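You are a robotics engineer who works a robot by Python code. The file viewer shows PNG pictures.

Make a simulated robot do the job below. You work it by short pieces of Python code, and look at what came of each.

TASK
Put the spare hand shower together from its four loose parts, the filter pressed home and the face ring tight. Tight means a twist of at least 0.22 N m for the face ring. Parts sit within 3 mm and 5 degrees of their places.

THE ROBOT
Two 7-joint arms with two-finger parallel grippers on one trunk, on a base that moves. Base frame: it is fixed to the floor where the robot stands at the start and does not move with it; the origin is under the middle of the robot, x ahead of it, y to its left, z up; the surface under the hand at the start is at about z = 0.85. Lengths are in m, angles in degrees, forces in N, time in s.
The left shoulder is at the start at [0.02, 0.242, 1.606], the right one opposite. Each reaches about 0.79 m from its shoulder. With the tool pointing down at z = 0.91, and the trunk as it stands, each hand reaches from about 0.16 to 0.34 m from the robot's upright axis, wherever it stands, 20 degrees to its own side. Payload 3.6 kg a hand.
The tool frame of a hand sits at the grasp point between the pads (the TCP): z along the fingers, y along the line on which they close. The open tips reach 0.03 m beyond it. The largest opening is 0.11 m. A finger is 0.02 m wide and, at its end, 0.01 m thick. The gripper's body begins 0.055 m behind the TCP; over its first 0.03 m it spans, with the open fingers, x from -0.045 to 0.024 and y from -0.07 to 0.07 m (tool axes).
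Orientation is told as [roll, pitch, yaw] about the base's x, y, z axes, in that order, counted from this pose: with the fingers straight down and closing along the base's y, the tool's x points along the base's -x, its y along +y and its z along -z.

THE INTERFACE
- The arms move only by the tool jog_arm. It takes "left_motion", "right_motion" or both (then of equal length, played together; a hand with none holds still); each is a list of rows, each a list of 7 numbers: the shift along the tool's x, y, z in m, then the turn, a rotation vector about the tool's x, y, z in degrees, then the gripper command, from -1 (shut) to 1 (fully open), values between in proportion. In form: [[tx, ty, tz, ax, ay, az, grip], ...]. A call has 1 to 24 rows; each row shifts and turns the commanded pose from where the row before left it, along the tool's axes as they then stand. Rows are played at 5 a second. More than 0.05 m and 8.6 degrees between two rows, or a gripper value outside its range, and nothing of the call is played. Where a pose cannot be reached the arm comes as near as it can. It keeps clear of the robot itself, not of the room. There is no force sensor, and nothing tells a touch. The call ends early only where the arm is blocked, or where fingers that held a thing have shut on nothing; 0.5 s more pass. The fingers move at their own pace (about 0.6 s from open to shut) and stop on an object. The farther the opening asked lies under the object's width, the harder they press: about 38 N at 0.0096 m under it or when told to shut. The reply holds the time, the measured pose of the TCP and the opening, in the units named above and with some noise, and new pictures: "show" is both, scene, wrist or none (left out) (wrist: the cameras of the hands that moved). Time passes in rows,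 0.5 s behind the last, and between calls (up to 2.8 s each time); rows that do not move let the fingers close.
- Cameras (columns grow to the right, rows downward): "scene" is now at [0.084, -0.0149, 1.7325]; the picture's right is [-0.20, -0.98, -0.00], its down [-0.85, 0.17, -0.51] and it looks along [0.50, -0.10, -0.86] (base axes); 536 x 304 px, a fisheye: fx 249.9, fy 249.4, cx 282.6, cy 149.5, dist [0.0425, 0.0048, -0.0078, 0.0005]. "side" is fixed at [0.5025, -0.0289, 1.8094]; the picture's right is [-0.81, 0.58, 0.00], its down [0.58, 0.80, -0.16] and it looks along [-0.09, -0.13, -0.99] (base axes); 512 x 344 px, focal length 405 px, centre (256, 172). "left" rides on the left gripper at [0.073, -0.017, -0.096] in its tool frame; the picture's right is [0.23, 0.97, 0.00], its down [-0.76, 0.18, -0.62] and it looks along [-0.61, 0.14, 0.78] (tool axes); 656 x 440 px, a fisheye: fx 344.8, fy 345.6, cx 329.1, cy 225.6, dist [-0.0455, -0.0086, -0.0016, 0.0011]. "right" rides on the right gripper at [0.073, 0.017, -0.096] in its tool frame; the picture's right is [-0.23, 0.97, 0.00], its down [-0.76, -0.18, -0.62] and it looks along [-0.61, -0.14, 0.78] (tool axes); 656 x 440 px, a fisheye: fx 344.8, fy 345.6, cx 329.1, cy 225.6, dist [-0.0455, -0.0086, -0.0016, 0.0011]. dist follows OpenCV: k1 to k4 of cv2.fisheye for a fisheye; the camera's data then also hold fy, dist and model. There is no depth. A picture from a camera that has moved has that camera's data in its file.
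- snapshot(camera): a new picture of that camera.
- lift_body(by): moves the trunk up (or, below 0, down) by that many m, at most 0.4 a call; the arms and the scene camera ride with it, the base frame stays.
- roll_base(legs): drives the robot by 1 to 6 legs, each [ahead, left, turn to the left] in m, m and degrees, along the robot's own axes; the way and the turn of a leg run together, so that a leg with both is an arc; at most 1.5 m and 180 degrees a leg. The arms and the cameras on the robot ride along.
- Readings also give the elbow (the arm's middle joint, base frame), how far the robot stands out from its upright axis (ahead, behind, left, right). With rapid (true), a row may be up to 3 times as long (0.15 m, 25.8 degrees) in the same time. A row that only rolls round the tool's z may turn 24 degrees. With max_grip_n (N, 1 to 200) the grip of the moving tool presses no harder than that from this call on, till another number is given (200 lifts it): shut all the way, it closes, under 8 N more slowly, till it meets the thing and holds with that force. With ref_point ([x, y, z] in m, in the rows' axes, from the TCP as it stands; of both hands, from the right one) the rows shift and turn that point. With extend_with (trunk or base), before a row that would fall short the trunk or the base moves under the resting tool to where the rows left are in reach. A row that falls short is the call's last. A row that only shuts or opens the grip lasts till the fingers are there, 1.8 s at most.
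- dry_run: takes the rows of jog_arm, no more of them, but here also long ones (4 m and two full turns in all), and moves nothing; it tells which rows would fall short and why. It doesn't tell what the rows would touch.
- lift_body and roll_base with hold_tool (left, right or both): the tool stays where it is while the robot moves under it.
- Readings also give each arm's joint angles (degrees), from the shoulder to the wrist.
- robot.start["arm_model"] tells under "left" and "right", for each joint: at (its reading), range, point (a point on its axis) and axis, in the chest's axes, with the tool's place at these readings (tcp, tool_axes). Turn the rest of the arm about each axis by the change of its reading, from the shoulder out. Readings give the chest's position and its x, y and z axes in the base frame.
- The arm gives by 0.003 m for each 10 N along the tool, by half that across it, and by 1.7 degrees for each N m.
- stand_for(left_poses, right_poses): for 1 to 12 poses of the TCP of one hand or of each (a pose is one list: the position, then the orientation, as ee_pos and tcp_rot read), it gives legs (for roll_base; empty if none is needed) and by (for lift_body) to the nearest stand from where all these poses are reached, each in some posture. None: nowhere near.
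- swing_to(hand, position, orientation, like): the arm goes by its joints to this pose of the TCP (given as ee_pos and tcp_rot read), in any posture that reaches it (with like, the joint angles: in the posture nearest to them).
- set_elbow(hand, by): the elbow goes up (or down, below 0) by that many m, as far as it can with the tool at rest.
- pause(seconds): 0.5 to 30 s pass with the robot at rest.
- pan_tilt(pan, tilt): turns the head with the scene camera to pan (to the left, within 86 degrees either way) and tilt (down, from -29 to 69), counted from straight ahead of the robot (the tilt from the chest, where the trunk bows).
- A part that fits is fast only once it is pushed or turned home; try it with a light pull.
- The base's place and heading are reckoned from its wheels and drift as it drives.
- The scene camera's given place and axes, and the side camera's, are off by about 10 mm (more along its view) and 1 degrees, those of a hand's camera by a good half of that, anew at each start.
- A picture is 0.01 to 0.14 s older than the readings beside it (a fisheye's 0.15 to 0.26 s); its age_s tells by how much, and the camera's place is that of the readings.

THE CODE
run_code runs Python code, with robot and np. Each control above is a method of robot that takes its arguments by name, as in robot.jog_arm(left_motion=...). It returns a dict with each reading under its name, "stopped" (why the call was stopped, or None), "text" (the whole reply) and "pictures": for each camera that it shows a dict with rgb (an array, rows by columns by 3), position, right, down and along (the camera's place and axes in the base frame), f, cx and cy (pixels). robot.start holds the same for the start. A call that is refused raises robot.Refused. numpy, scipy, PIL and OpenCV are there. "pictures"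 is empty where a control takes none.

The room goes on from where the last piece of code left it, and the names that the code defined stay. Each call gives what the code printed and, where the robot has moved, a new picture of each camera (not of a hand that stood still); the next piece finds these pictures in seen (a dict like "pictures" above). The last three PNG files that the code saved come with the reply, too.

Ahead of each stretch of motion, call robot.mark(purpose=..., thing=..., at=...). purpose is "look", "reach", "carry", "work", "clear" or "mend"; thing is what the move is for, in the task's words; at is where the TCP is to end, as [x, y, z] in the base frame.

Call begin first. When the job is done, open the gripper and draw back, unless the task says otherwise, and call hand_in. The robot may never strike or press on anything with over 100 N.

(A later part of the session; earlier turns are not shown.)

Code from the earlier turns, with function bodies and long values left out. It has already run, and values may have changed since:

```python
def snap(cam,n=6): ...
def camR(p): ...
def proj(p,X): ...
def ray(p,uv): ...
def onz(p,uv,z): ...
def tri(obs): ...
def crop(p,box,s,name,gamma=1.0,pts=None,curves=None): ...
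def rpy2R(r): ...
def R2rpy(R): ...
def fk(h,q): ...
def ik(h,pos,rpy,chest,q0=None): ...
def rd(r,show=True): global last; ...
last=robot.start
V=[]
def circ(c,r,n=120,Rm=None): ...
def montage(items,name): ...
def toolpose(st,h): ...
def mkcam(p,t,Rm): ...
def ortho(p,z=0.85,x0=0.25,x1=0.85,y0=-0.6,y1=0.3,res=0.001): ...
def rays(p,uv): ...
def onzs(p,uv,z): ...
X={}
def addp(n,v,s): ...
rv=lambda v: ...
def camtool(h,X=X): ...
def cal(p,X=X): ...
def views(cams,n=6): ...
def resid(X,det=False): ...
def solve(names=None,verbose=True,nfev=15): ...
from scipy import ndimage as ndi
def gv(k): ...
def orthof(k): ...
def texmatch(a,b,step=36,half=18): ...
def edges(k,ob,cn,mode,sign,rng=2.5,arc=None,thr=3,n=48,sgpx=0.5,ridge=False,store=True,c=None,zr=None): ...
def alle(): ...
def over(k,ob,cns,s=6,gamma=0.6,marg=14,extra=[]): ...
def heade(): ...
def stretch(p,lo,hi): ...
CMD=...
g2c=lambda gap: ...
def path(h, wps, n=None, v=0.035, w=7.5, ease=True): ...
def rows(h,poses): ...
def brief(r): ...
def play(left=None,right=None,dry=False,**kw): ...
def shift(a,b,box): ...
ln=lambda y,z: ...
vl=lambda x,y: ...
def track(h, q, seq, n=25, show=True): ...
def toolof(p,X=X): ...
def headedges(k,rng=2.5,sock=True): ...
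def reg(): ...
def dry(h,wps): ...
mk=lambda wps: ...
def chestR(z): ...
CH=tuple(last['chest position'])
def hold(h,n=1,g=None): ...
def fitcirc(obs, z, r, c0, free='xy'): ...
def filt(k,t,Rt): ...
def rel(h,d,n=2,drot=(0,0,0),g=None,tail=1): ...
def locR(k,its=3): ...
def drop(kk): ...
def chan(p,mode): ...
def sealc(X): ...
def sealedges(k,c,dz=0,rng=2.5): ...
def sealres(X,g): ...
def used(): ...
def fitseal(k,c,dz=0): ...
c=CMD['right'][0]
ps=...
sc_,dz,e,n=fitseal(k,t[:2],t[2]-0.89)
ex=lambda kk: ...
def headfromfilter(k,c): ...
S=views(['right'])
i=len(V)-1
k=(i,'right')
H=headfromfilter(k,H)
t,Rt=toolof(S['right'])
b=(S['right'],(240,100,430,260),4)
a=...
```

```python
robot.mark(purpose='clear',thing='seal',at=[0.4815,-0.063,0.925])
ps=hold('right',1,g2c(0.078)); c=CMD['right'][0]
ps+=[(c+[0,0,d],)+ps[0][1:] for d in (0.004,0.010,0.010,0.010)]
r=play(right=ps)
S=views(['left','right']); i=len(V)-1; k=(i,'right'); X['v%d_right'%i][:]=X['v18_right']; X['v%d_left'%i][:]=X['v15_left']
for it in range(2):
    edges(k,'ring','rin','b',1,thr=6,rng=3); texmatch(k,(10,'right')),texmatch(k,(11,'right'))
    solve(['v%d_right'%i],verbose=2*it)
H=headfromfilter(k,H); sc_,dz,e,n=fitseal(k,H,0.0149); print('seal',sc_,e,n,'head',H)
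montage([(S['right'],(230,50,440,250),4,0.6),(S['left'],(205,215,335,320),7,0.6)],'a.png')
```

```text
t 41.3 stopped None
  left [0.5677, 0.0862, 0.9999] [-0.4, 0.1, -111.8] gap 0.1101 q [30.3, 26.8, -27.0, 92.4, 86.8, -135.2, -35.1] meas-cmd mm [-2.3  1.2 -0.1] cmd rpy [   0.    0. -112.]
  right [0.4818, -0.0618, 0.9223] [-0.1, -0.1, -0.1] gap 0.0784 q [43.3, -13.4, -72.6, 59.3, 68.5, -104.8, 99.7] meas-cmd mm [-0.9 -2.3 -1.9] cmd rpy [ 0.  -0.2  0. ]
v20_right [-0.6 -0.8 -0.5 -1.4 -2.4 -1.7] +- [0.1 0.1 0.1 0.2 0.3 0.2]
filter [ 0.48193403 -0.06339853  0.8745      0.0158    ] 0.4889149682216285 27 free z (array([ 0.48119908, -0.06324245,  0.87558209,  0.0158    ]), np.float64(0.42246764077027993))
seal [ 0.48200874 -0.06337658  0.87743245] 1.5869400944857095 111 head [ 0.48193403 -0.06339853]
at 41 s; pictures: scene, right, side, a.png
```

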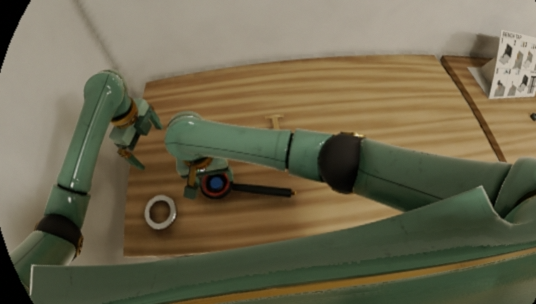

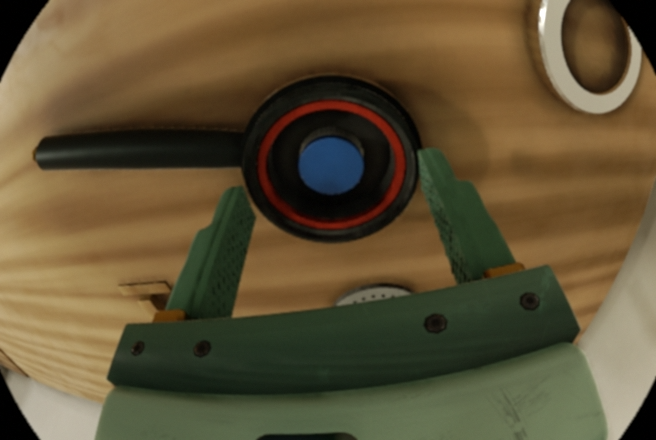

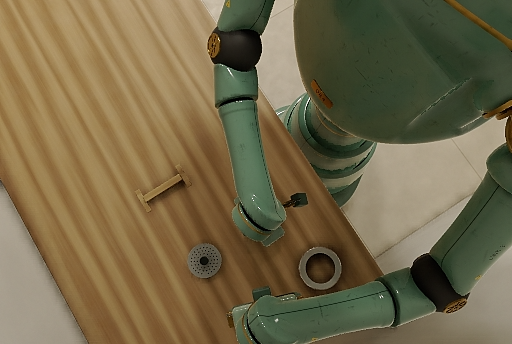

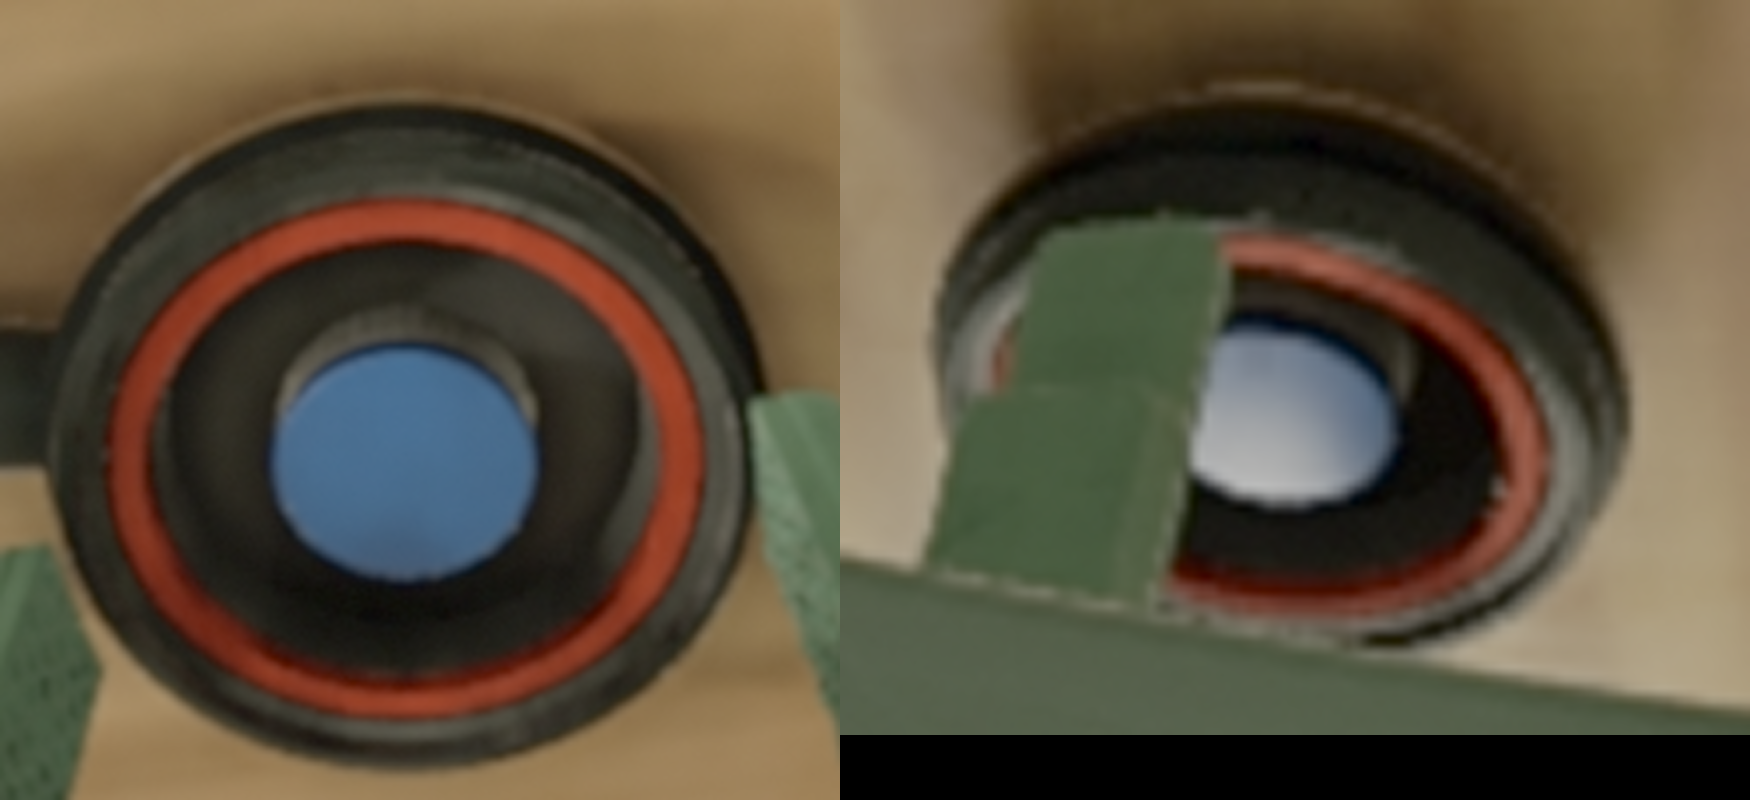

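```python
SS=views(['side']); ks=(len(V)-1,'side')
def handlefit(kk,H,yaw,zc=0.861):
    p=gv(kk); I=ndi.gaussian_filter(chan(p,'blue'),0.6); u=np.array([np.cos(np.radians(yaw)),np.sin(np.radians(yaw)),0]); out=[]
    for d in np.arange(0.07,0.19,0.02):
        c=np.r_[H,zc]-d*u; vw=c-p['position']; n=np.cross(u,vw); n/=np.linalg.norm(n); s=np.arange(-0.022,0.022,0.0001); q=proj(p,c+s[:,None]*n)
        g=np.gradient(ndi.map_coordinates(I,[q[:,1],q[:,0]],order=3)); a,b=s[g.argmax()],s[g.argmin()]; out.append((d,(a+b)/2*1000,(b-a)*1000,*n))
    print(kk); print(np.array(out).round(2))
handlefit((20,'right'),H,70.5); handlefit(ks,H,70.5); handlefit((1,'right'),X['o_head'],70.5)
```

```text
(20, 'right')
[[ 0.07 -2.25 21.1  -0.84  0.3  -0.45]
 [ 0.09 -2.85 22.3  -0.84  0.3  -0.45]
 [ 0.11 -3.45 23.3  -0.84  0.3  -0.45]
 [ 0.13 -4.05 22.9  -0.84  0.3  -0.45]
 [ 0.15 -4.7  23.   -0.84  0.3  -0.45]
 [ 0.17 -5.15 22.9  -0.84  0.3  -0.45]]
(21, 'side')
[[ 0.07 -8.55 26.9  -0.94  0.33  0.01]
 [ 0.09 -3.25 37.5  -0.94  0.33  0.01]
 [ 0.11 -2.2  39.6  -0.94  0.33  0.01]
 [ 0.13 -0.25 43.5  -0.94  0.33  0.01]
 [ 0.15 -0.05 43.9  -0.94  0.33  0.01]
 [ 0.17 -0.9  42.2  -0.94  0.33  0.01]]
(1, 'right')
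[[ 0.07 -1.85 20.9  -0.87  0.31 -0.4 ]
 [ 0.09 -1.65 21.3  -0.87  0.31 -0.4 ]
 [ 0.11 -0.95 19.7  -0.87  0.31 -0.4 ]
 [ 0.13 -6.55 30.3  -0.87  0.31 -0.4 ]
 [ 0.15 -6.5  30.6  -0.87  0.31 -0.4 ]
 [ 0.17 -4.1  23.4  -0.87  0.31 -0.4 ]]
at 41 s; pictures: none, as the robot has not moved
```

```python
HY=72.4; U=np.array([np.cos(np.radians(HY)),np.sin(np.radians(HY)),0]); HG=np.r_[H,0.881]-0.165*U
c=CMD['right'][0]; OFF=np.array([0.001,0.003,0.0015])
pr=path('right',[(c+[-0.004,-0.015,0.022],(0,-4,8),None),(HG+OFF+[0,0,0.06]+0.02*U,(0,-29,60),g2c(0.065)),(HG+OFF+[0,0,0.03],(0,-35,HY),g2c(0.06))])
cl=CMD['left'][0]; OFL=np.array([0.0012,-0.0005,0])
pl=path('left',[(cl+[0.02,-0.015,-0.005],(0,0,-95),g2c(0.09)),(np.r_[X['o_plate'],0.935]+OFL+[-0.003,0.01,0],(0,0,-55),g2c(0.045)),(np.r_[X['o_plate'],0.90]+OFL,(0,0,-45),g2c(0.04))],n=len(pr))
print(len(pr),HG); play(pl,pr,dry=True)
track('left',last['left_joint angles'],[(cl,(0,0,-112),CH),((0.638,-0.059,0.886),(0,0,-45),CH),((0.482,-0.063,0.93),(0,0,10),CH),((0.43,0.106,0.94),(0,0,60),CH),((0.43,0.106,0.885),(0,0,60),CH),((0.482,-0.063,0.92),(0,0,95),CH)])
```

```text
13 [ 0.432043   -0.22067499  0.881     ]
every row is in reach
left [  0.638  -0.059   0.886   0.      0.    -45.   ] q [ 45.  -2. -33.  39.  49. -94.   6.] elbow [0.378 0.038 1.158] ymax 0.194 err 0.0013
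left [ 0.482 -0.063  0.93   0.     0.    10.   ] q [   8.   -9.  -16.   98.   43. -135.   75.] elbow [0.207 0.012 1.068] ymax 0.054 err 0.0007
left [ 0.43   0.106  0.94   0.     0.    60.   ] q [  -1.  -11.   16.  115.   44. -141.   94.] elbow [0.164 0.014 1.062] ymax 0.015 err 0.0001
left [ 0.43   0.106  0.885  0.     0.    60.   ] q [  -4.   -4.   11.  106.   40. -123.   91.] elbow [0.147 0.05  1.058] ymax 0.05 err 0.0
left [ 0.482 -0.063  0.92   0.     0.    95.   ] q [   5.  -21.   -4.   97.   24. -126.  141.] elbow [ 0.194 -0.046  1.082] ymax 0.05 err 0.0003
at 41 s; pictures: scene, side
```

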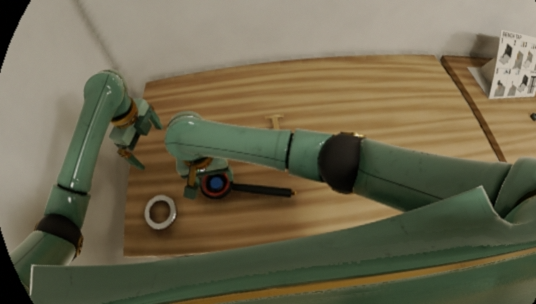

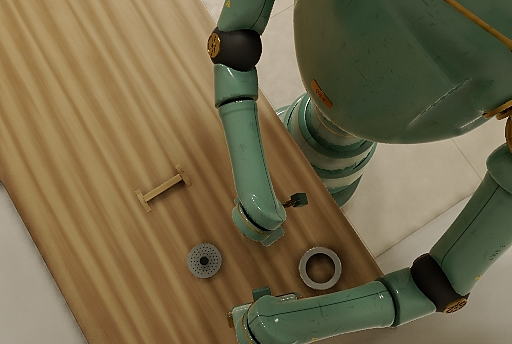

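```python
robot.mark(purpose='reach',thing='spray plate',at=[0.638,-0.059,0.886])
r=play(pl+[pl[-1]]*2,pr+[pr[-1]]*2)
S=views(['left','right']); i=len(V)-1; k=(i,'left')
for it in range(3):
    edges(k,'plate','ptop','b',-1,thr=6,rng=6 if it==0 else 3,n=72)
    if it: texmatch(k,(7,'left')); texmatch(k,(0,'side'))
    solve(['v%d_left'%i],verbose=2*(it==2))
t,Rt=toolof(S['left']); print(i,'tool',t,R2rpy(Rt),X['o_plate'])
montage([over(k,'plate',['ptop',(0.8542,0.009),(0.8632,0.009),(0.85,0.0391)],5,gamma=0.8,marg=20)],'a.png')
```

```text
t 44.7 stopped None
  left [0.6376, -0.0592, 0.8998] [0.1, -0.1, -44.8] gap 0.0409 q [43.9, -0.7, -34.2, 44.7, 52.0, -98.7, 9.4] meas-cmd mm [-1.6  0.3 -0.2] cmd rpy [  0.   0. -45.]
  right [0.4317, -0.2221, 0.9113] [0.0, -34.8, 72.4] gap 0.0611 q [41.7, 37.6, -90.4, 107.1, 49.2, -45.9, 18.9] meas-cmd mm [-1.3 -4.4 -1.2] cmd rpy [  0.  -35.   72.4]
v22_left [-0.8  0.1  0.5 -0.9  1.4  0.1] +- [0.1 0.1 0.1 1.  1.  1. ]
22 tool [ 0.63706538 -0.05903745  0.90064815] [  0.0539746   -0.12056947 -44.96173888] [ 0.63795071 -0.05904502]
at 45 s; pictures: scene, right, left, side, a.png
```

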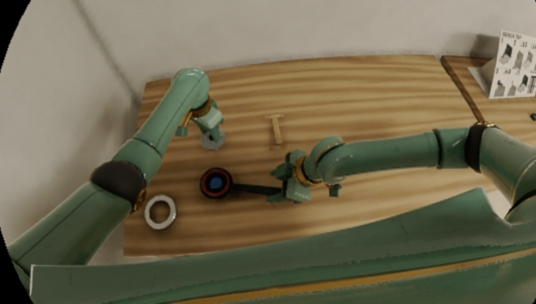

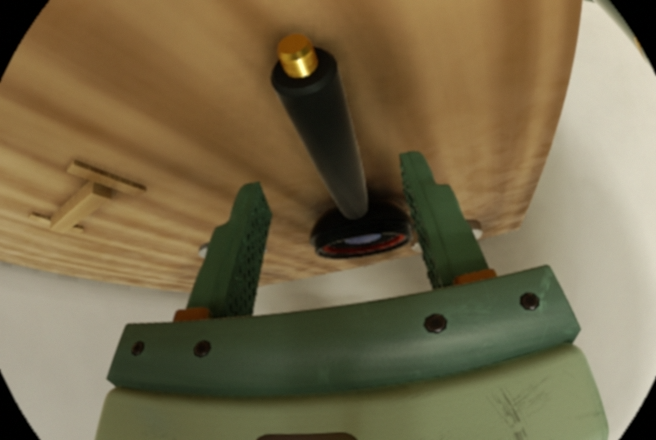

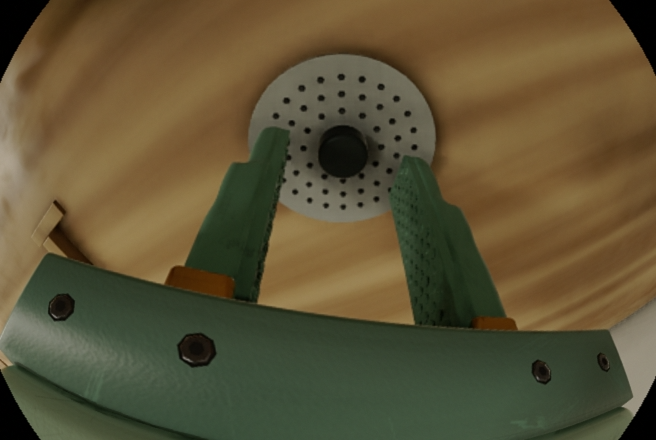

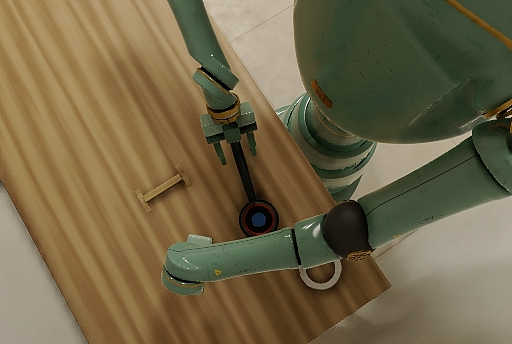

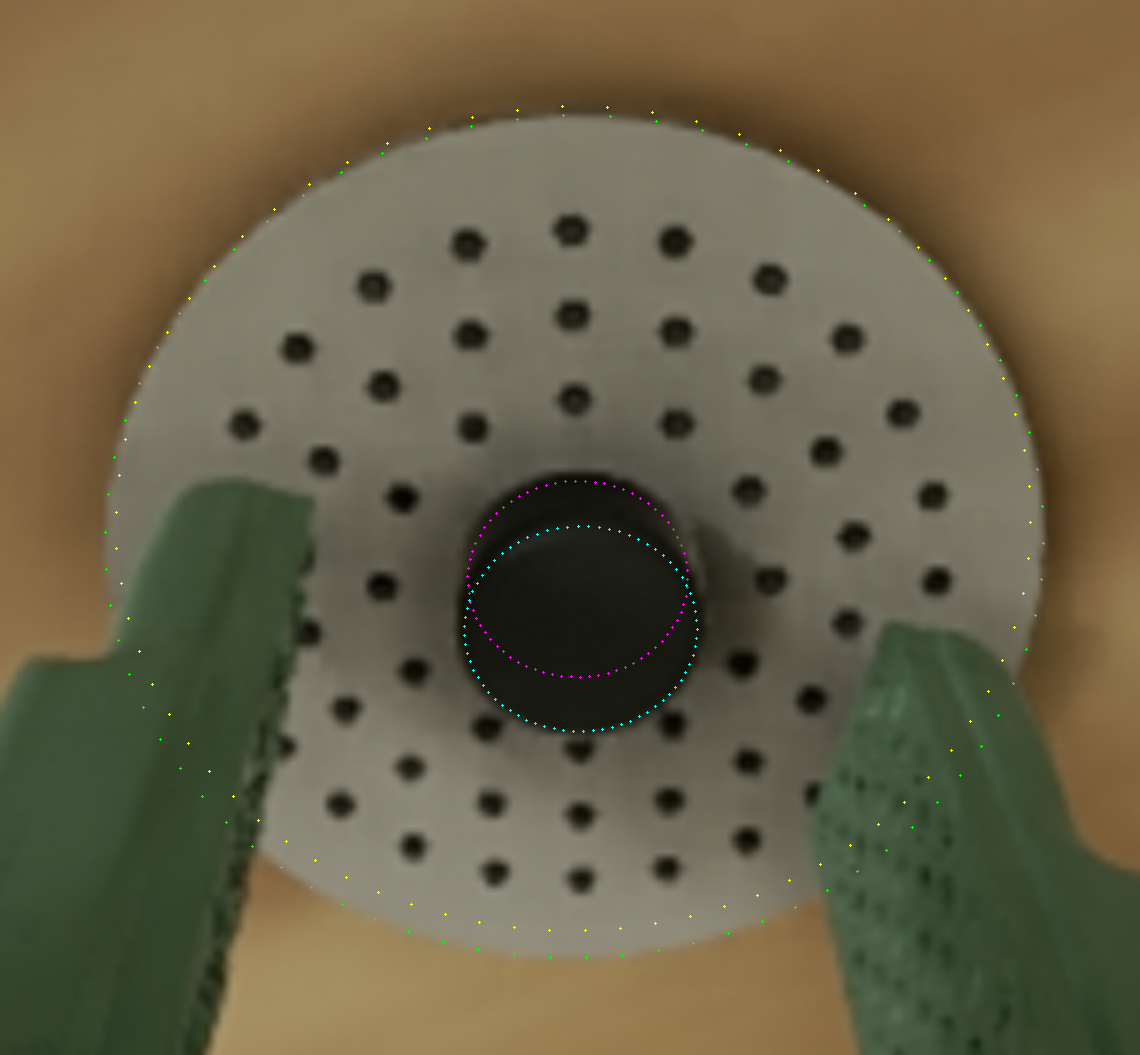

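```python
ps=rel('left',(0.0008,0,-0.0146),n=3,g=g2c(0.032),tail=1); ps+=[ps[-1][:2]+(-1,ps[-1][3])]
r=play(left=ps,max_grip_n=15)
SG=views(['left'])
if 0.015<r['left_finger_gap']<0.022:
    robot.mark(purpose='carry',thing='spray plate',at=[0.482,-0.0634,0.915])
    c=CMD['left'][0]
    ps=path('left',[(c+[-0.003,0,0.028],(0,0,-40),None),((0.58,-0.061,0.948),(0,0,-22),None),(np.r_[H,0.942]+OFL+[0.008,0,0],(0,0,6),None),(np.r_[H,0.926]+OFL,(0,0,10),None)],v=0.027)
    r=play(left=ps+[ps[-1]]*2)
    S=views(['left','right']); i=len(V)-1; k=(i,'left'); print(i)
```

```text
t 46.7 stopped None
  left [0.6402, -0.0582, 0.8857] [0.0, 0.0, -44.8] gap 0.0189 q [45.6, -1.9, -35.1, 38.3, 50.6, -93.2, 5.9] meas-cmd mm [0.2 1.3 0.3] cmd rpy [  0.   0. -45.]
  right [0.4316, -0.2219, 0.911] [0.0, -34.8, 72.4] gap 0.0611 q [41.7, 37.5, -90.4, 107.0, 49.2, -45.9, 18.9] meas-cmd mm [-1.4 -4.2 -1.5] cmd rpy [  0.  -35.   72.4]
t 49.2 stopped None
  left [0.4822, -0.0643, 0.9244] [0.3, 0.2, 10.0] gap 0.0189 q [9.4, -3.5, -20.9, 97.0, 48.9, -133.9, 80.6] meas-cmd mm [-0.9 -0.4 -1.6] cmd rpy [ 0.  0. 10.]
  right [0.4316, -0.2219, 0.9112] [0.0, -34.7, 72.7] gap 0.0611 q [42.0, 37.5, -90.8, 106.8, 49.9, -45.5, 18.1] meas-cmd mm [-1.4 -4.2 -1.3] cmd rpy [  0.  -35.   72.4]
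24
at 49 s; pictures: scene, left, side
```

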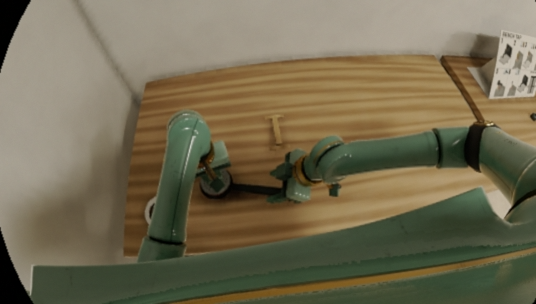

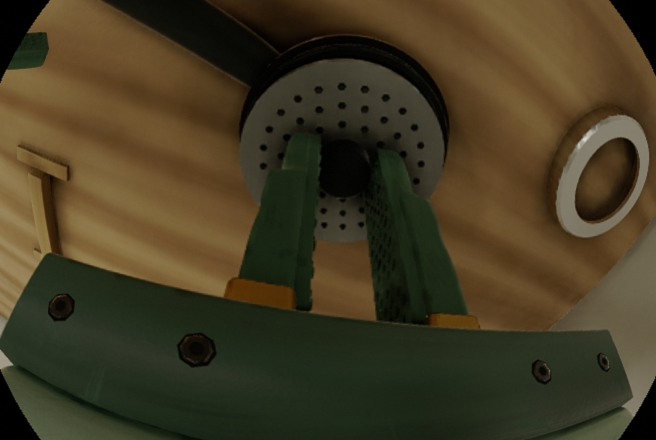

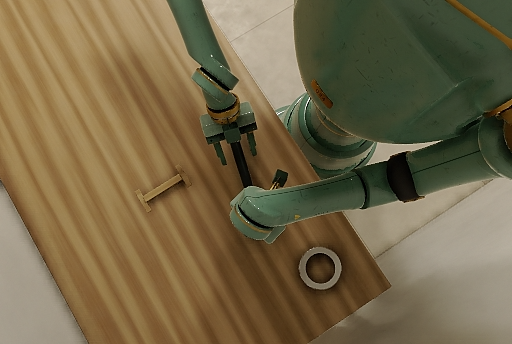

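```python
for it in range(3):
    edges(k,'ring','rin','b',1,thr=4,rng=3); o=[texmatch(k,b) for b in[(2,'left'),(7,'left'),(20,'right')]]
    solve(['v%d_left'%i],verbose=2*(it==2))
print(o)
def fitplate(k,c,z,free='xyz'):
    for it in range(3):
        uv,sg=edges(k,'plate','ptop','b',-1,n=72,thr=3,rng=5 if it==0 else 2.5,store=False,c=c,zr=(z,0.0391))
        fc,e=fitcirc([(gv(k),uv,sg)],z,0.0391,c,free); c=fc[:2]; z=fc[2]
    return fc[:3],e,len(uv)
t,Rt=toolof(S['left']); pc,e,n=fitplate(k,t[:2],t[2]-0.0315); PT=Rt.T@(pc-t); print('tool',t,R2rpy(Rt),'plate',pc,e,n,'in tool',PT,'head',H)
t0,R0_=toolof(SG['left']); p0,e,n=fitplate((i-1,'left'),t0[:2],t0[2]-0.0315); print('at grasp',p0,R0_.T@(p0-t0),e)
X['o_h2']=H.copy()
ex=lambda kk:[proj(gv(kk),circ(pc-[0,0,d],0.0391,72)) for d in (0,0.004)]
montage([over(k,'h2',['htop',(0.868,0.0455)],4,marg=14,extra=ex(k)),over((20,'right'),'h2',['htop',(0.868,0.0455)],4,marg=14)],'a.png')
montage([over((i,'right'),'h2',['htop',(0.868,0.0455)],9,marg=24,extra=ex((i,'right')))],'b.png')
```

```text
v24_left [ 0.2 -0.6  0.7 -0.2 -0.8  0.6] +- [0.2 0.3 0.3 1.  1.1 0.8]
[None, None, (3, array([0.24, 0.77, 0.28, 0.92]))]
tool [ 0.48238595 -0.06479782  0.92481167] [ 0.27732138  0.11209587 10.10486885] plate [ 0.4823877  -0.06448781  0.8925958 ] 1.3053320368529597 48 in tool [-0.00011915  0.00014896  0.0322168 ] head [ 0.48193403 -0.06339853]
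at grasp [ 0.64040037 -0.05838269  0.85399095] [-0.00056896  0.00017857  0.0321732 ] 0.32499376229249854
at 49 s; pictures: a.png, b.png
```

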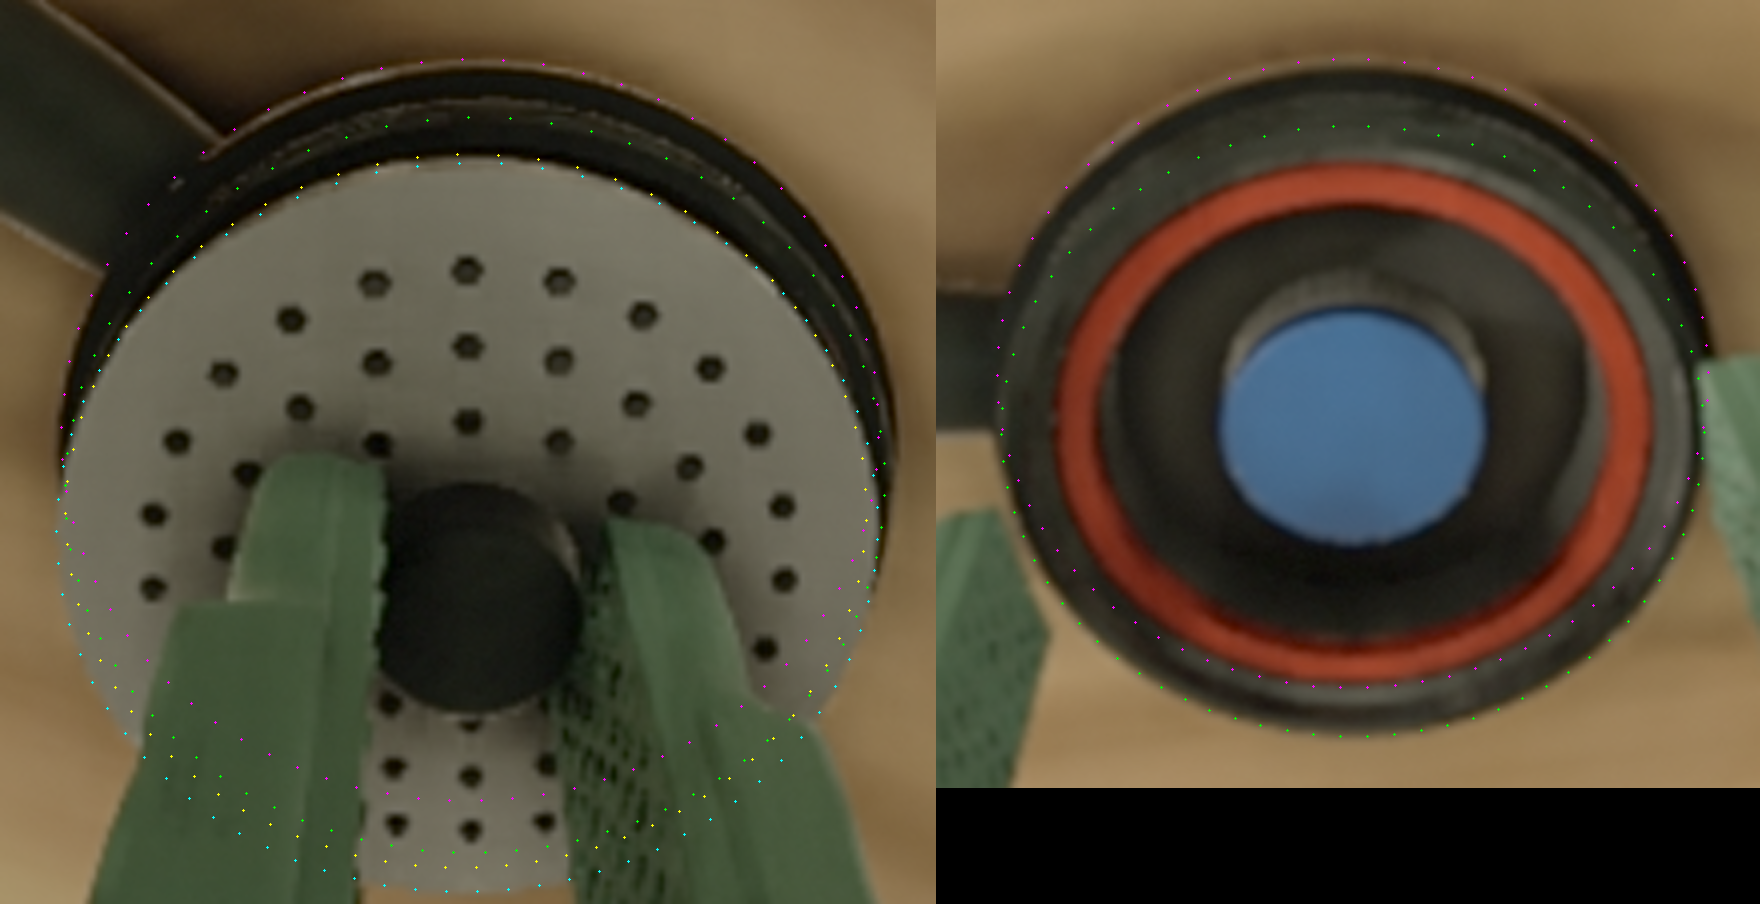

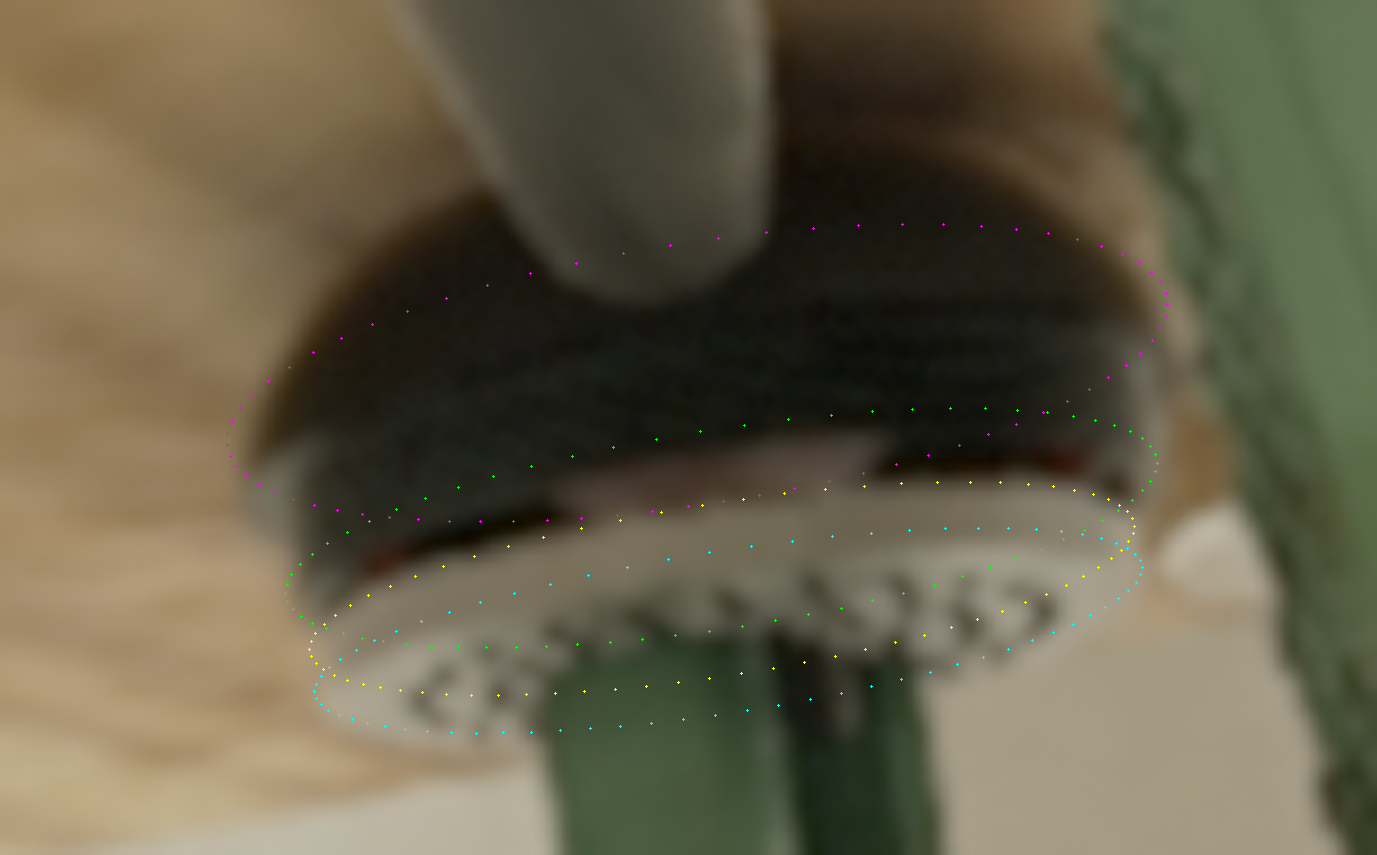

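```python
c=CMD['left'][0]; d=np.array([-0.0007,0.0011,0]); Rn=rpy2R((-0.2,-0.1,10))
ps=[(c+d+[0,0,-z],Rn,-1,10) for z in (0.001,0.002,0.0045,0.007,0.0095,0.0095,0.0095)]
r=play(left=ps)
S=views(['left','right']); i=len(V)-1; k=(i,'left'); X['v%d_left'%i][:]=X['v24_left']
for it in range(2):
    edges(k,'ring','rin','b',1,thr=4,rng=3); o=[texmatch(k,b) for b in[(24,'left'),(20,'right')]]
    solve(['v%d_left'%i],verbose=2*it)
t,Rt=toolof(S['left']); pc,e,n=fitplate(k,t[:2],t[2]-0.0322); print('tool',t,R2rpy(Rt),'plate',pc,e,n,'in tool',Rt.T@(pc-t),'head',H)
montage([over(k,'h2',['htop',(0.868,0.0455)],4,marg=14,extra=ex(k)),over((i,'right'),'h2',['htop'],7,marg=24)[:4]],'a.png')
```

```text
t 50.7 stopped None
  left [0.4814, -0.0633, 0.9167] [0.1, -0.2, 10.0] gap 0.0189 q [9.1, -2.2, -21.8, 96.4, 47.9, -130.7, 79.5] meas-cmd mm [-1.  -0.5  0.2] cmd rpy [-0.2 -0.1 10. ]
  right [0.4315, -0.222, 0.9111] [0.0, -34.7, 72.7] gap 0.0611 q [42.0, 37.5, -90.8, 106.8, 49.9, -45.5, 18.0] meas-cmd mm [-1.5 -4.3 -1.4] cmd rpy [  0.  -35.   72.4]
v25_left [-0.2 -0.4  0.  -0.3 -1.2  0.8] +- [0.1 0.2 0.1 0.7 1.  0.6]
tool [ 0.48117536 -0.06392606  0.9165387 ] [-0.0138537  -0.37548377 10.02499066] plate [ 0.48186682 -0.06364723  0.8844281 ] 0.44361155026579646 53 in tool [-0.00051898  0.00016197  0.03211465] head [ 0.48193403 -0.06339853]
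at 51 s; pictures: scene, left, side, a.png
```

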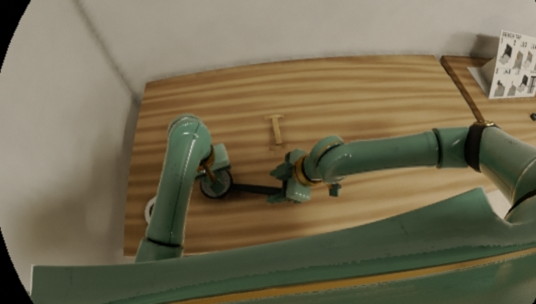

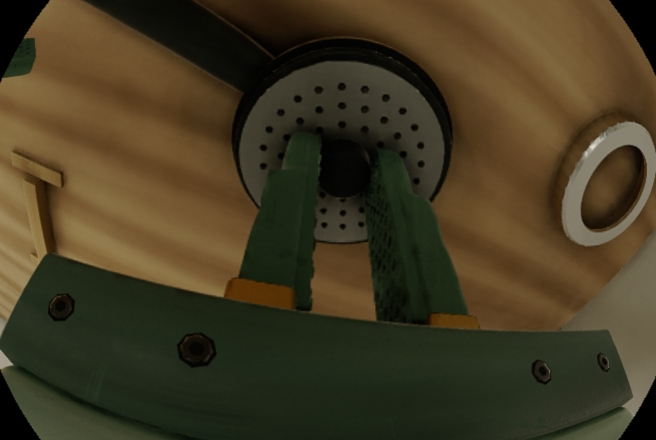

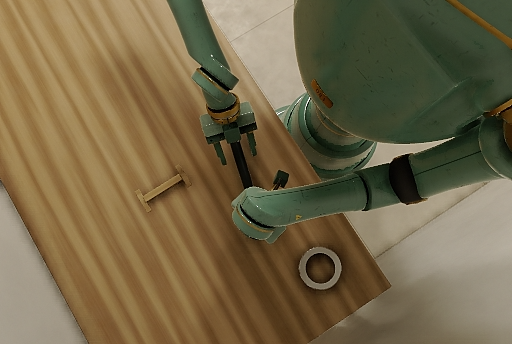

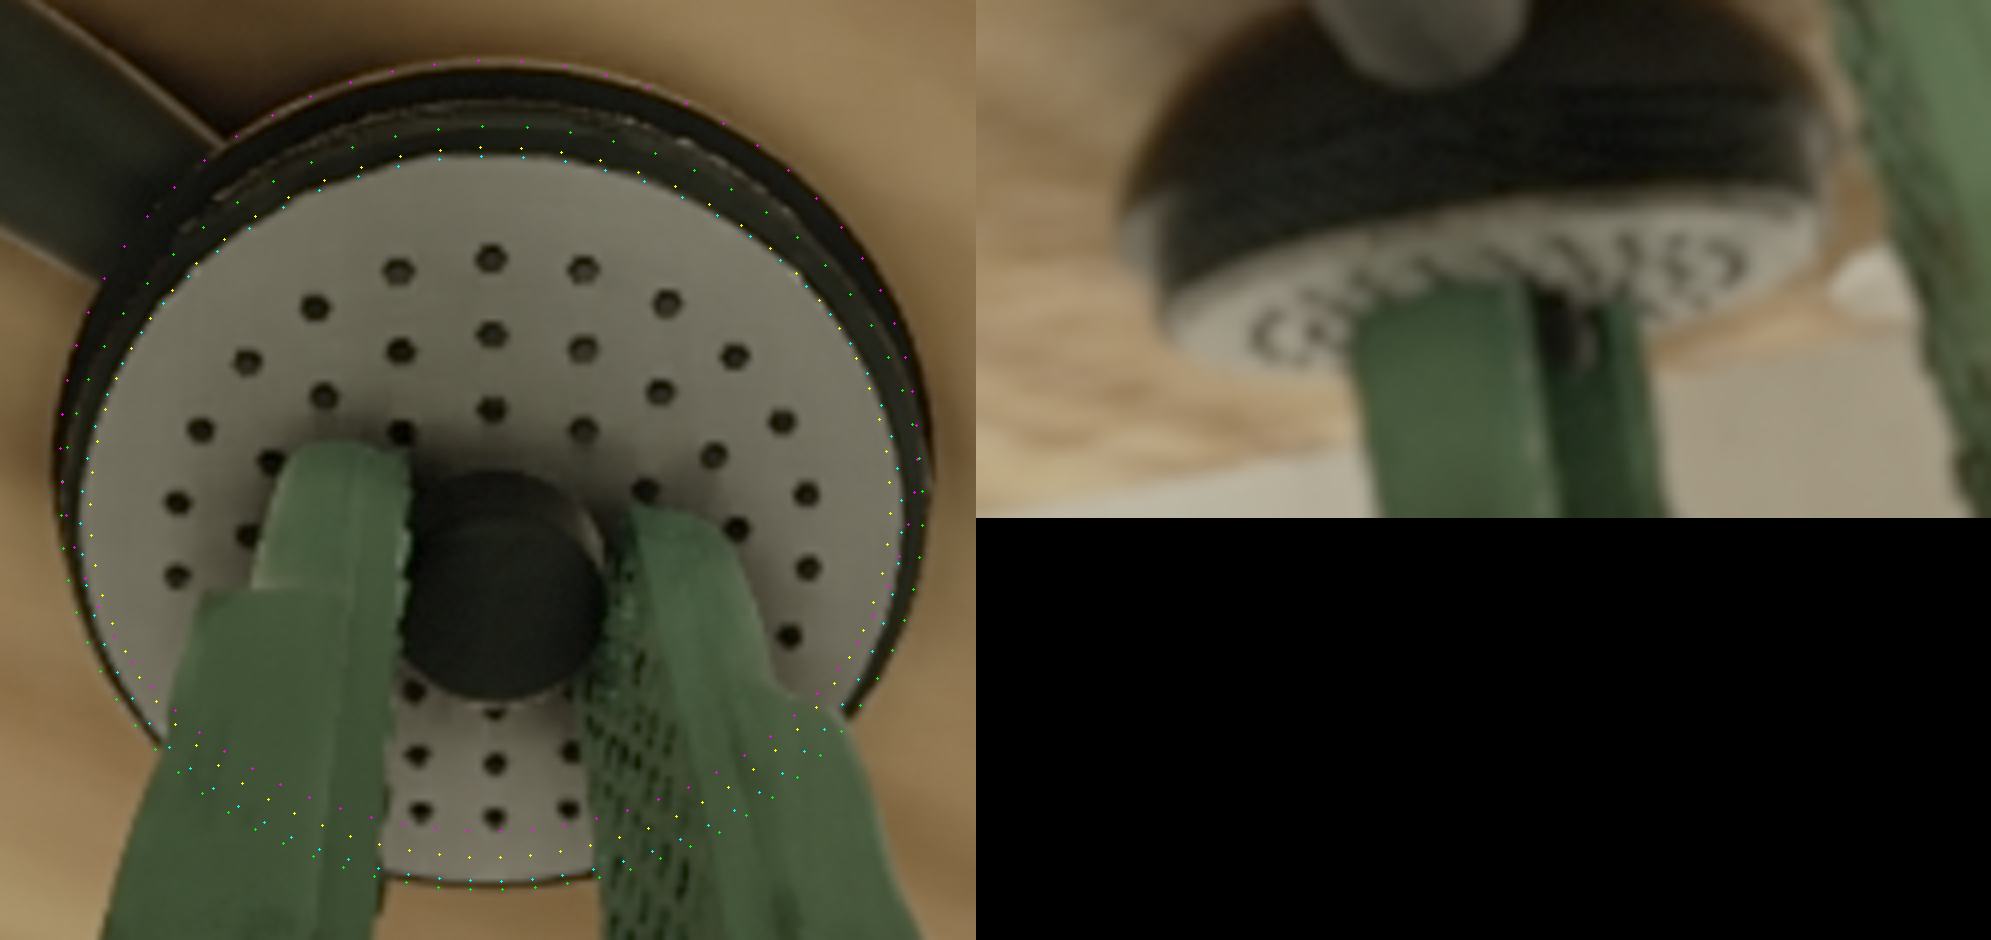

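```python
robot.mark(purpose='clear',thing='spray plate',at=[0.4815,-0.0635,0.935])
r=play(left=hold('left',1,g2c(0.035)))
robot.mark(purpose='reach',thing='face ring',at=[0.430,0.106,0.882])
c=CMD['left'][0]; OFL=np.array([0.001,0.0003,0.0008]); RC=X['o_ring']
ps=path('left',[(c+[-0.003,0.01,0.022],(0,0,17),g2c(0.06)),(np.r_[RC,0.932]+OFL+[0.006,-0.02,0],(0,0,52),1),(np.r_[RC,0.901]+OFL,(0,0,60),1)],v=0.03)
play(left=ps,dry=True)
r=play(left=ps+[ps[-1]]*2); print(r['left_elbow'],r['stands out'])
S=views(['left','right','side']); i=len(V)-1; k=(i,'left')
for it in range(3):
    edges(k,'ring','rin','b',1,thr=4,rng=6 if it==0 else 3,n=72,arc=(80,180))
    if it: print(texmatch(k,(7,'left')), texmatch(k,(3,'left')))
    solve(['v%d_left'%i],verbose=2*(it==2))
t,Rt=toolof(S['left']); print(i,'tool',t,R2rpy(Rt),RC)
montage([over(k,'ring',['rin',(0.8615,0.048),(0.849,0.048)],4,gamma=0.8,marg=30),over((i,'side'),'h2',['htop'],14,marg=8)[:4]],'a.png')
montage([over((i,'right'),'h2',['htop',(0.868,0.0455)],9,marg=24)[:4]],'b.png')
```

```text
t 51.3 stopped None
  left [0.4817, -0.0635, 0.9165] [0.0, -0.2, 10.0] gap 0.0353 q [9.1, -2.2, -21.8, 96.3, 47.9, -130.5, 79.5] meas-cmd mm [-0.7 -0.7 -0. ] cmd rpy [-0.2 -0.1 10. ]
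  right [0.4314, -0.2219, 0.9111] [0.0, -34.7, 72.7] gap 0.0611 q [42.0, 37.5, -90.8, 106.8, 49.9, -45.5, 18.0] meas-cmd mm [-1.6 -4.2 -1.4] cmd rpy [  0.  -35.   72.4]
every row is in reach
t 53.6 stopped None
  left [0.4305, 0.1063, 0.9023] [0.3, -0.1, 60.1] gap 0.1098 q [-4.2, 1.3, 6.1, 108.4, 48.2, -129.0, 101.0] meas-cmd mm [-0.5 -0.1  0.5] cmd rpy [ 0.  0. 60.]
  right [0.4316, -0.222, 0.9111] [0.0, -34.7, 72.7] gap 0.0611 q [42.0, 37.5, -90.8, 106.8, 49.9, -45.5, 18.0] meas-cmd mm [-1.4 -4.3 -1.4] cmd rpy [  0.  -35.   72.4]
[0.1421, 0.077, 1.0564] [0.379, 0.319, 0.34, 0.469]
None None
None None
v26_left [-0.5 -2.2 -0.6 -0.2  0.3  0. ] +- [0.1 0.1 0.2 1.2 1.2 1.2]
26 tool [0.43040712 0.10457589 0.90200292] [ 0.26605224 -0.05997881 60.21006806] [0.43004748 0.10613458]
at 54 s; pictures: scene, left, side, a.png, b.png
```

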